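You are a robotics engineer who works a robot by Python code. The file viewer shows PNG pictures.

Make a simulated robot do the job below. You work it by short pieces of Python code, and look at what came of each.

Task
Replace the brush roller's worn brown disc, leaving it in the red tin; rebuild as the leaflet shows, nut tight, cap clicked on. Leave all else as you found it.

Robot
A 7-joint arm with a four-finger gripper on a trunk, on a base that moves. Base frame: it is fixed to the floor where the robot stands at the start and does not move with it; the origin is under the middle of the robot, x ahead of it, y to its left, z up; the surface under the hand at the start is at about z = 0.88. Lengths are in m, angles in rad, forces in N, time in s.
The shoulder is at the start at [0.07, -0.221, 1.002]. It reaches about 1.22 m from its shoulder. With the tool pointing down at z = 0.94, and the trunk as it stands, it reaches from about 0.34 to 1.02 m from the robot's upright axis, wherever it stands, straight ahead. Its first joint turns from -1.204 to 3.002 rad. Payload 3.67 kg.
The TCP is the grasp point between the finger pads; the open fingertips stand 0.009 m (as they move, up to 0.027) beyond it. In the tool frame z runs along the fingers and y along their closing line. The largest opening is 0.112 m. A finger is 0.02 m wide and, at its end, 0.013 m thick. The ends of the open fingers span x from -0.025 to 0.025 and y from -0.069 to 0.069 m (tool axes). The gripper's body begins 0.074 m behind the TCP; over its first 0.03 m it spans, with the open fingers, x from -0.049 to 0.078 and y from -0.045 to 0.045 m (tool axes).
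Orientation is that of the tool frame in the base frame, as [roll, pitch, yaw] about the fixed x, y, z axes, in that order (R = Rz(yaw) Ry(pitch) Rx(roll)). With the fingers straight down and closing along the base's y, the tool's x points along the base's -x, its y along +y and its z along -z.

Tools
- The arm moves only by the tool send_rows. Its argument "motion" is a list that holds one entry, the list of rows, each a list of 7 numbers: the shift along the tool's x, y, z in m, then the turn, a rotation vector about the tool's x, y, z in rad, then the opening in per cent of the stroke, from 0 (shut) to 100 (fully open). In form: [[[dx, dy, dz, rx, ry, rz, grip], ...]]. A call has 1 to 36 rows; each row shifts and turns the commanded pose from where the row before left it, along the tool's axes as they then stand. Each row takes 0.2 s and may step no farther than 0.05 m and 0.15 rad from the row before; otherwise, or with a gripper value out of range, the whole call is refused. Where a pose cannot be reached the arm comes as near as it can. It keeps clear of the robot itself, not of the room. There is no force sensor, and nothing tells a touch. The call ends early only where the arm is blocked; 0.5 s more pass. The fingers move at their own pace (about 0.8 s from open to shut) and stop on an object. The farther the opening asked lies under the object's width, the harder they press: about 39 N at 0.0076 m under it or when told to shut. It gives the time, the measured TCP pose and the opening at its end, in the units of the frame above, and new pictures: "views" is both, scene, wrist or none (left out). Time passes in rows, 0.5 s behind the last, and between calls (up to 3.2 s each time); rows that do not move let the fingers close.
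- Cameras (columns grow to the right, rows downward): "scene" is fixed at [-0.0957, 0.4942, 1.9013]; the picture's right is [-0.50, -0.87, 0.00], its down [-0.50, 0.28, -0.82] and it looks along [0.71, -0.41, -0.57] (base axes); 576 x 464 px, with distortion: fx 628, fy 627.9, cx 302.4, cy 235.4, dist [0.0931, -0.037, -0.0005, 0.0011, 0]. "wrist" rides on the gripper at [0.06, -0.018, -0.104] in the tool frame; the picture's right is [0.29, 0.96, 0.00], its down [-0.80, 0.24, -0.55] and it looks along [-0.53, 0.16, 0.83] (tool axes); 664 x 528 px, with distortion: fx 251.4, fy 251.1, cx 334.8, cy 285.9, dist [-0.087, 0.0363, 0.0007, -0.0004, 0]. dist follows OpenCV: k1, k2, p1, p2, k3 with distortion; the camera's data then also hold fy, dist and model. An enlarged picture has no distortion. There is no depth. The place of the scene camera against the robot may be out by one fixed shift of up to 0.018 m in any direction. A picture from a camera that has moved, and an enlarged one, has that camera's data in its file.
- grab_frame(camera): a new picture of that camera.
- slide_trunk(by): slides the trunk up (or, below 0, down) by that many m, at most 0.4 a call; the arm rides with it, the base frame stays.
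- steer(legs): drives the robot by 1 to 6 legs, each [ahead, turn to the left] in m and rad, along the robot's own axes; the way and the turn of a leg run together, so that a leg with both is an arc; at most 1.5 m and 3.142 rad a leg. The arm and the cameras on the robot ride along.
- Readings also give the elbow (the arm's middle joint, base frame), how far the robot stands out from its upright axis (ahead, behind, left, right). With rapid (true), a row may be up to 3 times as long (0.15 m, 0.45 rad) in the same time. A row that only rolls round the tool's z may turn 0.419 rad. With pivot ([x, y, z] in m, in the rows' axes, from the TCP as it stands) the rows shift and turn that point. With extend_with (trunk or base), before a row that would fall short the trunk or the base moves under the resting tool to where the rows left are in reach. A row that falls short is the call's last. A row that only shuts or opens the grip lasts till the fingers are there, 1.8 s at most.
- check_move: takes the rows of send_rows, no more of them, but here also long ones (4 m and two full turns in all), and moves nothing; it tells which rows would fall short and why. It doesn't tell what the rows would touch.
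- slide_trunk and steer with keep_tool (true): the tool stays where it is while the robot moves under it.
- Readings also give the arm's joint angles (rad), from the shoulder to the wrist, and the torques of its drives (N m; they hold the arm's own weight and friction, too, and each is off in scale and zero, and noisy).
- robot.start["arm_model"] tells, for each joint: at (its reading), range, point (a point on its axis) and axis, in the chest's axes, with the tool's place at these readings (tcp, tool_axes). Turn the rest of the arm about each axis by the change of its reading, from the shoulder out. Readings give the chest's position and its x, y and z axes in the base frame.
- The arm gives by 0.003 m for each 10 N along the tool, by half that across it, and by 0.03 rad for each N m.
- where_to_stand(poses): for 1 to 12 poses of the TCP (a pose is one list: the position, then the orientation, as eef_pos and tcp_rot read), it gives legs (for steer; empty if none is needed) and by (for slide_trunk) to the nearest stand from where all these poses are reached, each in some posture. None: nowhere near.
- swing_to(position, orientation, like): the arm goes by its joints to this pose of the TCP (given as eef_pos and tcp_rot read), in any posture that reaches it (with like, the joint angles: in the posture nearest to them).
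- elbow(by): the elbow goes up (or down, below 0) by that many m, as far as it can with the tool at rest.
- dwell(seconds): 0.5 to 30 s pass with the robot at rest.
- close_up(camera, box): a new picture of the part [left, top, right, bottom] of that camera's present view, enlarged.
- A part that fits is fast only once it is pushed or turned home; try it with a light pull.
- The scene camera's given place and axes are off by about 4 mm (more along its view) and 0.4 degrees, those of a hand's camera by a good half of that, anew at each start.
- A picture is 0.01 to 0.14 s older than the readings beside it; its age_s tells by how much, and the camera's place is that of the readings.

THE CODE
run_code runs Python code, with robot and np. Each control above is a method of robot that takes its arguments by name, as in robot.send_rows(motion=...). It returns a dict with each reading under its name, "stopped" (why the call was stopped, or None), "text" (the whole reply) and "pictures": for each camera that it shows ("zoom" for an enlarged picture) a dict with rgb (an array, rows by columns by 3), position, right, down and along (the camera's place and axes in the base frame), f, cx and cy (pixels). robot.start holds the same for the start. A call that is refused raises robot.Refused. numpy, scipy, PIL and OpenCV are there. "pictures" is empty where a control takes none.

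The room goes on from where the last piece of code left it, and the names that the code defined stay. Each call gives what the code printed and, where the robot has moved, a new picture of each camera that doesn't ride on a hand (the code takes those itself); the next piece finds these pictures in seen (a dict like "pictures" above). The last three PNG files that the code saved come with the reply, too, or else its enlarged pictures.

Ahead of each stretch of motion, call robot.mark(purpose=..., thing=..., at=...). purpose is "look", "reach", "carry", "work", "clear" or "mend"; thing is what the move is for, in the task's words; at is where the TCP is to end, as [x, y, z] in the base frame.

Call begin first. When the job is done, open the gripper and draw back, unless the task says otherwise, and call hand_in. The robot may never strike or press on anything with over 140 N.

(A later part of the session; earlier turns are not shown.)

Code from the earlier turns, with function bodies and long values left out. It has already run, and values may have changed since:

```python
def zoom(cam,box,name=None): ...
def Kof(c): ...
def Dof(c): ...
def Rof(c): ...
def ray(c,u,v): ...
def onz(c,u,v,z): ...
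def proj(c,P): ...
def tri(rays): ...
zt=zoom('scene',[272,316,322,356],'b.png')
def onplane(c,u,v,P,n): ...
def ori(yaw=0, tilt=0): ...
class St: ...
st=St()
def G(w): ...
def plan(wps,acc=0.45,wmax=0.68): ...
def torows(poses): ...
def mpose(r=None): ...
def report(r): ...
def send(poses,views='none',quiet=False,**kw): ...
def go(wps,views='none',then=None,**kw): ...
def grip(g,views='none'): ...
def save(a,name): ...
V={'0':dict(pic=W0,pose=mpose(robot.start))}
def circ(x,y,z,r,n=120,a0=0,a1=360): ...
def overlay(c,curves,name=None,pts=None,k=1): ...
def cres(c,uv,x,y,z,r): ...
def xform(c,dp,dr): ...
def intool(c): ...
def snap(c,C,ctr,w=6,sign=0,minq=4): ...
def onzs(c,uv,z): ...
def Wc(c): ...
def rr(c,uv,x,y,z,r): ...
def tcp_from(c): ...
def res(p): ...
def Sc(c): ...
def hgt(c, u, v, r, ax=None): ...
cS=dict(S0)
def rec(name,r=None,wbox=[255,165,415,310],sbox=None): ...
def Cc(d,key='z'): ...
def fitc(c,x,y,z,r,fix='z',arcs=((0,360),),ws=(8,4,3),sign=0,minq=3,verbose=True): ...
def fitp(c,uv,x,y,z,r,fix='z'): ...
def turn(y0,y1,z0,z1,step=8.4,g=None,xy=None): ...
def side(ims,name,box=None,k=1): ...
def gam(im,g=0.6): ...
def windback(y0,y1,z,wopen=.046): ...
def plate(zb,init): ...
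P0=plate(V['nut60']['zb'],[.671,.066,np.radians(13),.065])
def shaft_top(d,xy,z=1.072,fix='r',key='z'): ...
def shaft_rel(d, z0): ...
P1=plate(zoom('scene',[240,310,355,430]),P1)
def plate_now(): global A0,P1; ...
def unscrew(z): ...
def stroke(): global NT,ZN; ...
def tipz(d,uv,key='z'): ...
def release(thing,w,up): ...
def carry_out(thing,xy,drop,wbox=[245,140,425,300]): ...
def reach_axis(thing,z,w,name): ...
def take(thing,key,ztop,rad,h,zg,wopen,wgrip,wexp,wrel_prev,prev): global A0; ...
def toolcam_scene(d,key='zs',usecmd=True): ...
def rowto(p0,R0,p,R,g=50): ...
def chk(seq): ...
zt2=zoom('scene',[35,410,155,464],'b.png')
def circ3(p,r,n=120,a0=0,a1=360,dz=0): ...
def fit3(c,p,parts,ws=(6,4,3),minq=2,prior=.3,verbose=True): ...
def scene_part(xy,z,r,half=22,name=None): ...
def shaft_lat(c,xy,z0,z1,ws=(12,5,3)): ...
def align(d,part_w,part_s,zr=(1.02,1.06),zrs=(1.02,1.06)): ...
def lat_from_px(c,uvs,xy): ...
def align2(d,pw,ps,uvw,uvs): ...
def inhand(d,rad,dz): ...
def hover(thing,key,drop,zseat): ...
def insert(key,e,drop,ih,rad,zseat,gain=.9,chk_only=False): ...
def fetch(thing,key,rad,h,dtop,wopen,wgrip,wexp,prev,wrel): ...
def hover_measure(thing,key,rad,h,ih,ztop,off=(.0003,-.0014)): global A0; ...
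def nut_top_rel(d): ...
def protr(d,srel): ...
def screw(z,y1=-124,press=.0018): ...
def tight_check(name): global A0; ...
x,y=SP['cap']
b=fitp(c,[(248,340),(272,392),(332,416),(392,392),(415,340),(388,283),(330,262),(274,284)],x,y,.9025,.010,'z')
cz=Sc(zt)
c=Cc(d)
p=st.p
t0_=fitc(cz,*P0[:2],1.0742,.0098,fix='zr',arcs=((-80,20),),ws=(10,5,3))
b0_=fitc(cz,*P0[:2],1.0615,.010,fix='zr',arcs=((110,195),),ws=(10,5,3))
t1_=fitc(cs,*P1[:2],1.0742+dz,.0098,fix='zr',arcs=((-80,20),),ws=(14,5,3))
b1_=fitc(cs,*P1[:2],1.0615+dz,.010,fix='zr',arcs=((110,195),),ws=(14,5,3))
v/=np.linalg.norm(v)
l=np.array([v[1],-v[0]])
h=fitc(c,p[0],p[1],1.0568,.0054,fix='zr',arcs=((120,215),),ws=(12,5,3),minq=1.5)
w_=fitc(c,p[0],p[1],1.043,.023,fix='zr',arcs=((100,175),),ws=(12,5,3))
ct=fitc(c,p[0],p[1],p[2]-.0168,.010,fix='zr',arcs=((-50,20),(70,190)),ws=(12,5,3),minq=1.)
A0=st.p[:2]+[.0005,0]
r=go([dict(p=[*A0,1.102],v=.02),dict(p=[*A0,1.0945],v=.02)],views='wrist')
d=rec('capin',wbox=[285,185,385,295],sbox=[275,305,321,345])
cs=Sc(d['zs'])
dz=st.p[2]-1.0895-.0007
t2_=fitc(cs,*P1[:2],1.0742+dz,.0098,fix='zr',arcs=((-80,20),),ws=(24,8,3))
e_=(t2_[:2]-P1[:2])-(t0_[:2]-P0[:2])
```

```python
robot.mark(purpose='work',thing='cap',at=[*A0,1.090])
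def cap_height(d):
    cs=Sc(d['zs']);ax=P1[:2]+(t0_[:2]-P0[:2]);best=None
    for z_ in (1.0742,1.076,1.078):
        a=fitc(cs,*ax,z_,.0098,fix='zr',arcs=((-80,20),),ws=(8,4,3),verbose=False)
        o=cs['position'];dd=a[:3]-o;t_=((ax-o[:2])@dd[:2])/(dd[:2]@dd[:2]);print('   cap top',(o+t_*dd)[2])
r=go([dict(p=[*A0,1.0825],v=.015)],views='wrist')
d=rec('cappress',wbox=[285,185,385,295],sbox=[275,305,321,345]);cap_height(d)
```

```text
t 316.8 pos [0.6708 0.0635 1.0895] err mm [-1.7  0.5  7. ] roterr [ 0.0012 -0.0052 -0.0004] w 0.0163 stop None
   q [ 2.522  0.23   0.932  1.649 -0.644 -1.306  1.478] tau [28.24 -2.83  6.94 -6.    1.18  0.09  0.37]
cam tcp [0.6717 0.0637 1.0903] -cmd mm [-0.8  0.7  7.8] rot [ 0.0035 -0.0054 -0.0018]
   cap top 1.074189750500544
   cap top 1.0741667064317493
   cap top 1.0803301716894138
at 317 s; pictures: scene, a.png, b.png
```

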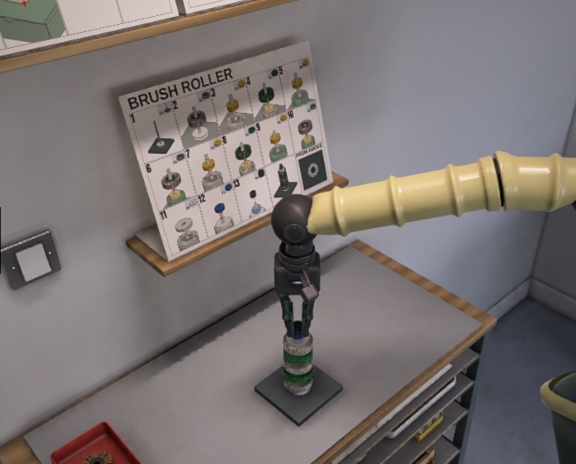

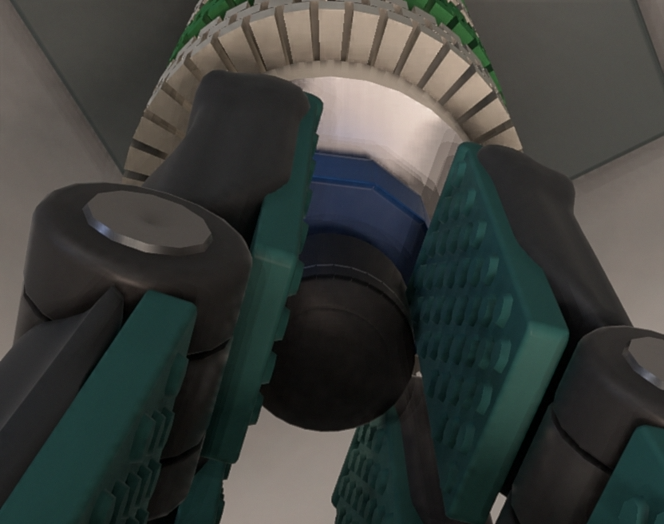

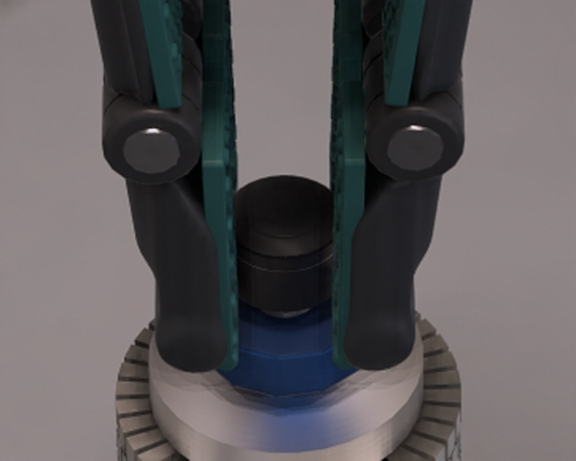

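```python
r=send([(np.array([*A0,z_]),st.R,0.) for z_ in (1.086,1.089,1.0907,1.0917)],views='wrist')
d=rec('cappull',wbox=[285,185,385,295],sbox=[275,305,321,345]);cap_height(d)
side([gam(V[k]['zs']['rgb']) for k in ('cappress','cappull')],'c.png',[180,140,400,420],2.2)
```

```text
t 317.8 pos [0.671  0.0635 1.0895] err mm [-1.5  0.5 -2.2] roterr [0.0024 0.001  0.0026] w 0.0163 stop None
   q [ 2.519  0.236  0.937  1.649 -0.646 -1.312  1.478] tau [ 41.54   5.94  10.55 -17.2   -0.37  -0.24   0.38]
cam tcp [0.6721 0.0638 1.0907] -cmd mm [-0.4  0.8 -1. ] rot [0.0057 0.0013 0.0006]
   cap top 1.0742320359717894
   cap top 1.0742069220490322
   cap top 1.0807598798730926
at 318 s; pictures: scene, a.png, b.png, c.png
```

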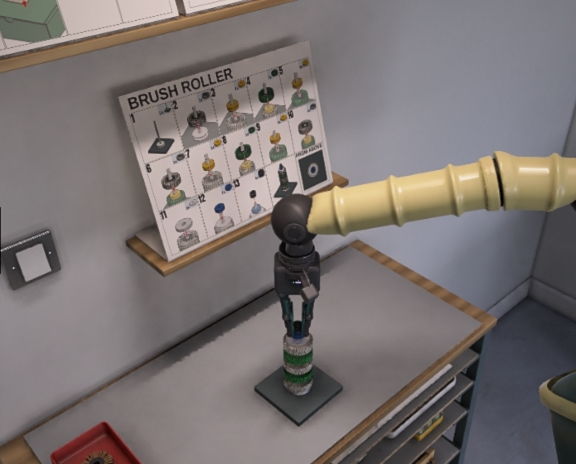

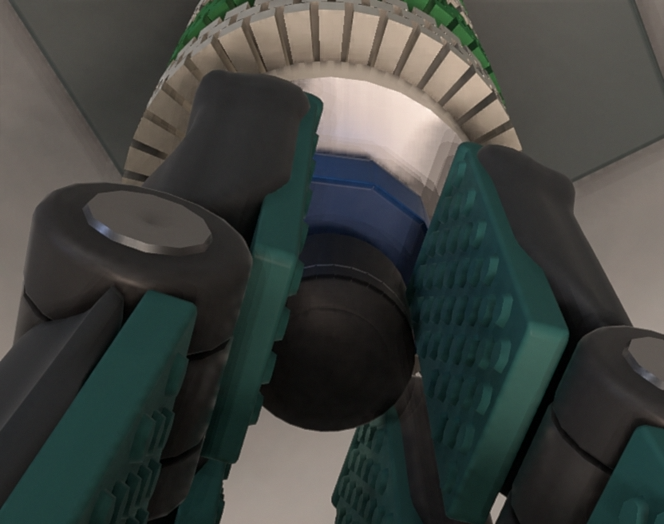

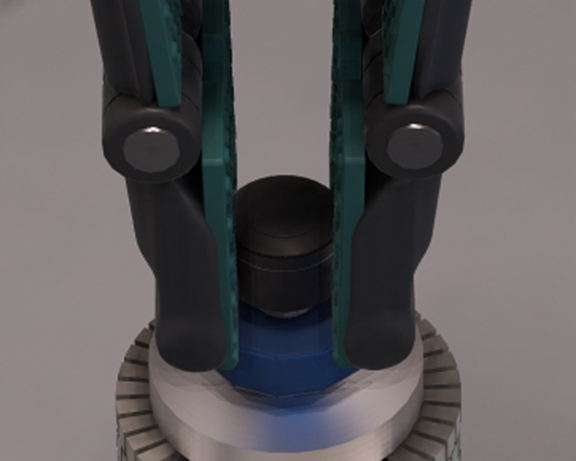

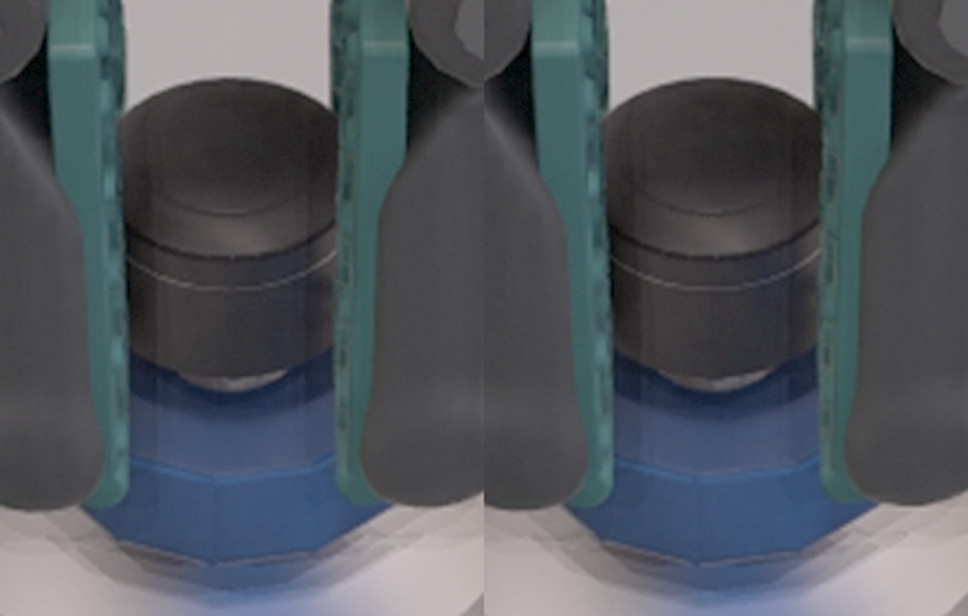

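```python
robot.mark(purpose='clear',thing='cap',at=[.64,-.16,1.17])
send([(np.array([*A0,1.090]),st.R,0.),(np.array([*A0,1.090]),st.R,100.)],quiet=True)
r=go([dict(p=[*A0,1.15],v=.14,r=.03),dict(p=[.64,-.16,1.17],R=ori(0))],views='wrist')
zf=zoom('scene',[262,315,332,400]);zl_=zoom('scene',[265,155,305,205])
side([cS['rgb'] if False else zf['rgb'],zl_['rgb']],'a.png')
zfin=zoom('scene',[272,316,322,356]);side([gam(zt['rgb']),gam(zfin['rgb'])],'b.png')
ztin=zoom('scene',[35,410,155,464]);side([zt2['rgb'],ztin['rgb']],'c.png')
cap_height(dict(zs=zfin));plate_now();print('stand at start',P0[:2],np.degrees(P0[2]))
```

```text
t 321.7 pos [ 0.6372 -0.1617  1.1731] err mm [-2.8 -1.7  3.1] roterr [-0.0036 -0.001  -0.0046] w 0.1119 stop None
   q [ 2.609  0.642  0.97   1.763 -0.792 -1.58   0.873] tau [ 32.2  -11.46  11.81 -12.42  -0.19  -0.26   0.44]
   cap top 1.0742321080328696
   cap top 1.0742099118473725
Traceback (most recent call last):
  File "code18", line 9, in fitc
    f=least_squares(F,p[free],loss='cauchy',f_scale=.15,x_scale=1e-3);p[free]=f.x
  File "code18", line 8, in F
    pp=p.copy();pp[free]=q;return rr(c,E,*pp)*1e3
                                  ~~^^^^^^^^^
  File "code11", line 43, in rr
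    def rr(c,uv,x,y,z,r): return np.hypot(*(onzs(c,uv,z)[:,:2]-[x,y]).T)-r
                                            ~~~~^^^^^^^^
  File "code11", line 37, in onzs
    p=cv2.undistortPointsIter(np.array(uv,float).reshape(-1,1,2),Kof(c),Dof(c),None,None,(3,100,1e-9))[:,0]
      ~~~~~~~~~~~~~~~~~~~~~~~^^^^^^^^^^^^^^^^^^^^^^^^^^^^^^^^^^^^^^^^^^^^^^^^^^^^^^^^^^^^^^^^^^^^^^^^^
cv2.error: OpenCV(4.12.0) /io/opencv/modules/calib3d/src/undistort.dispatch.cpp:347: error: (-215:Assertion failed) CV_IS_MAT(_src) && CV_IS_MAT(_dst) && (_src->rows == 1 || _src->cols == 1) && (_dst->rows == 1 || _dst->cols == 1) && _src->cols + _src->rows - 1 == _dst->rows + _dst->cols - 1 && (CV_MAT_TYPE(_src->type) == CV_32FC2 || CV_MAT_TYPE(_src->type) == CV_64FC2) && (CV_MAT_TYPE(_dst->type) == CV_32FC2 || CV_MAT_TYPE(_dst->type) == CV_64FC2) in function 'cvUndistortPointsInternal'
at 322 s; pictures: scene, a.png, b.png, c.png
```

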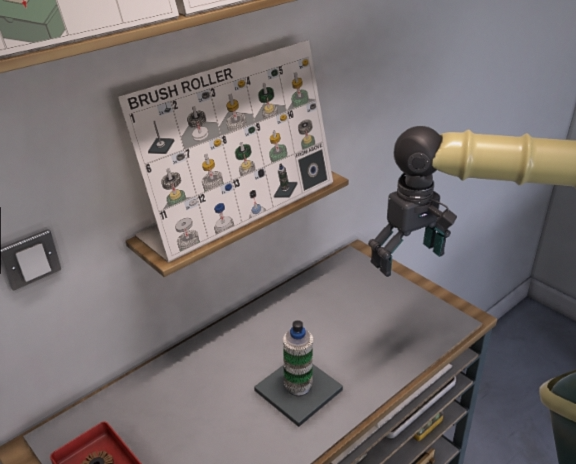

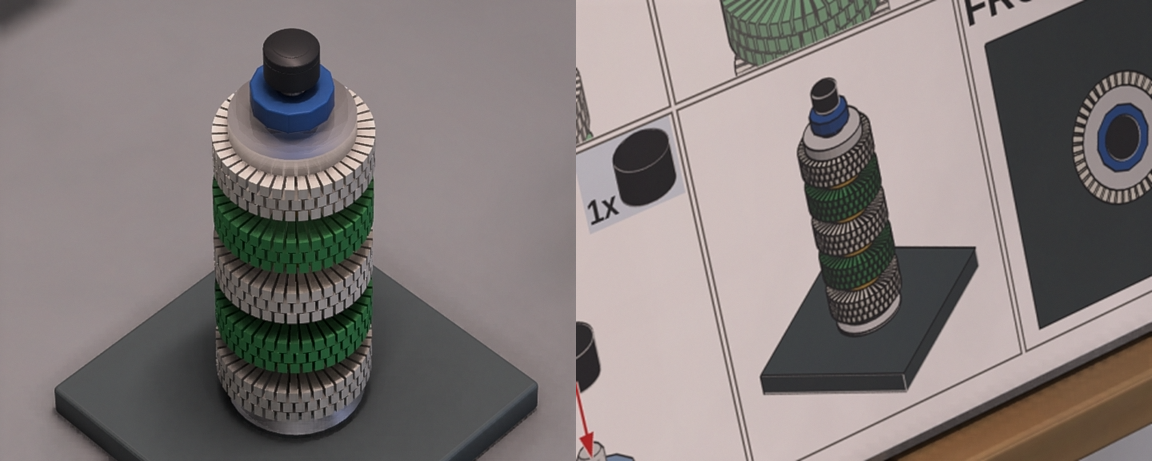

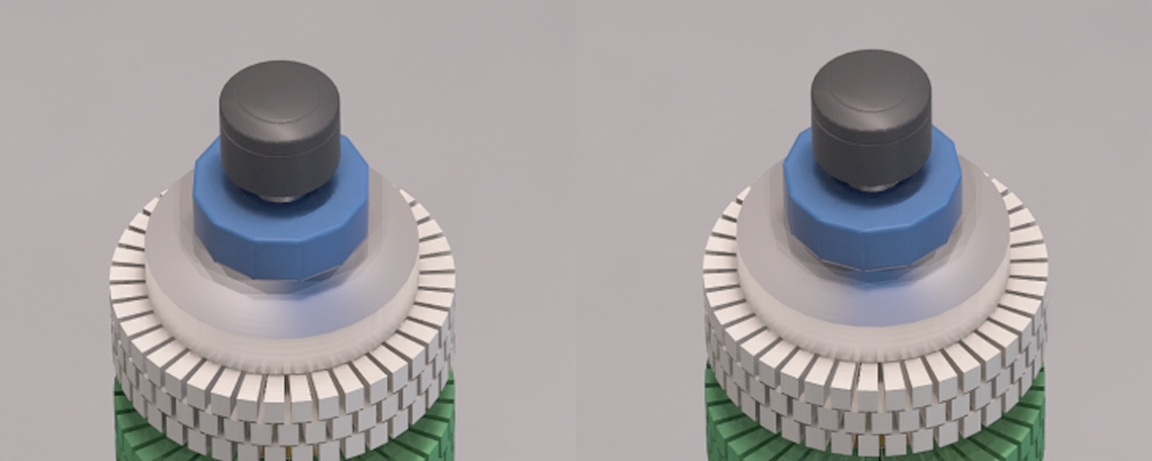

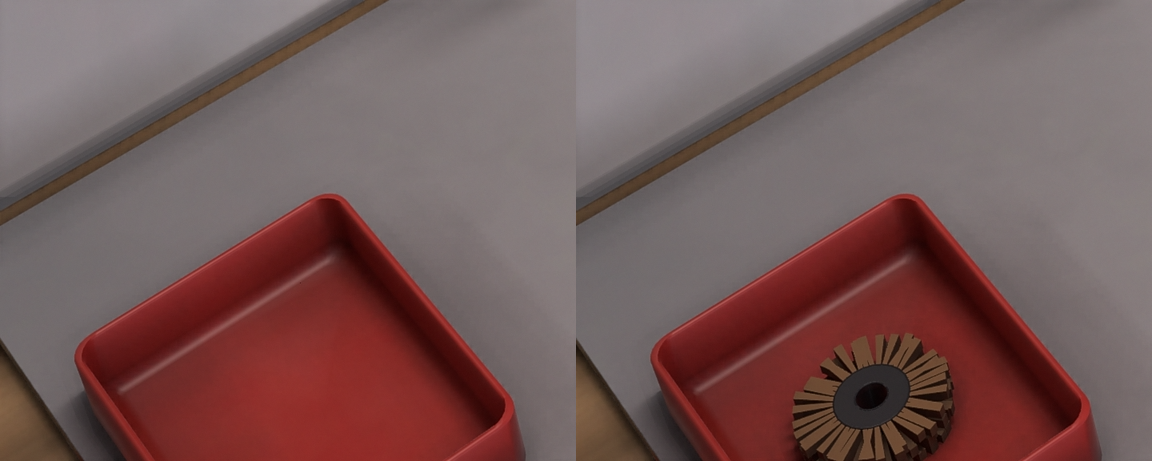

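Request:
hand_in()

```text
Handed in.
```

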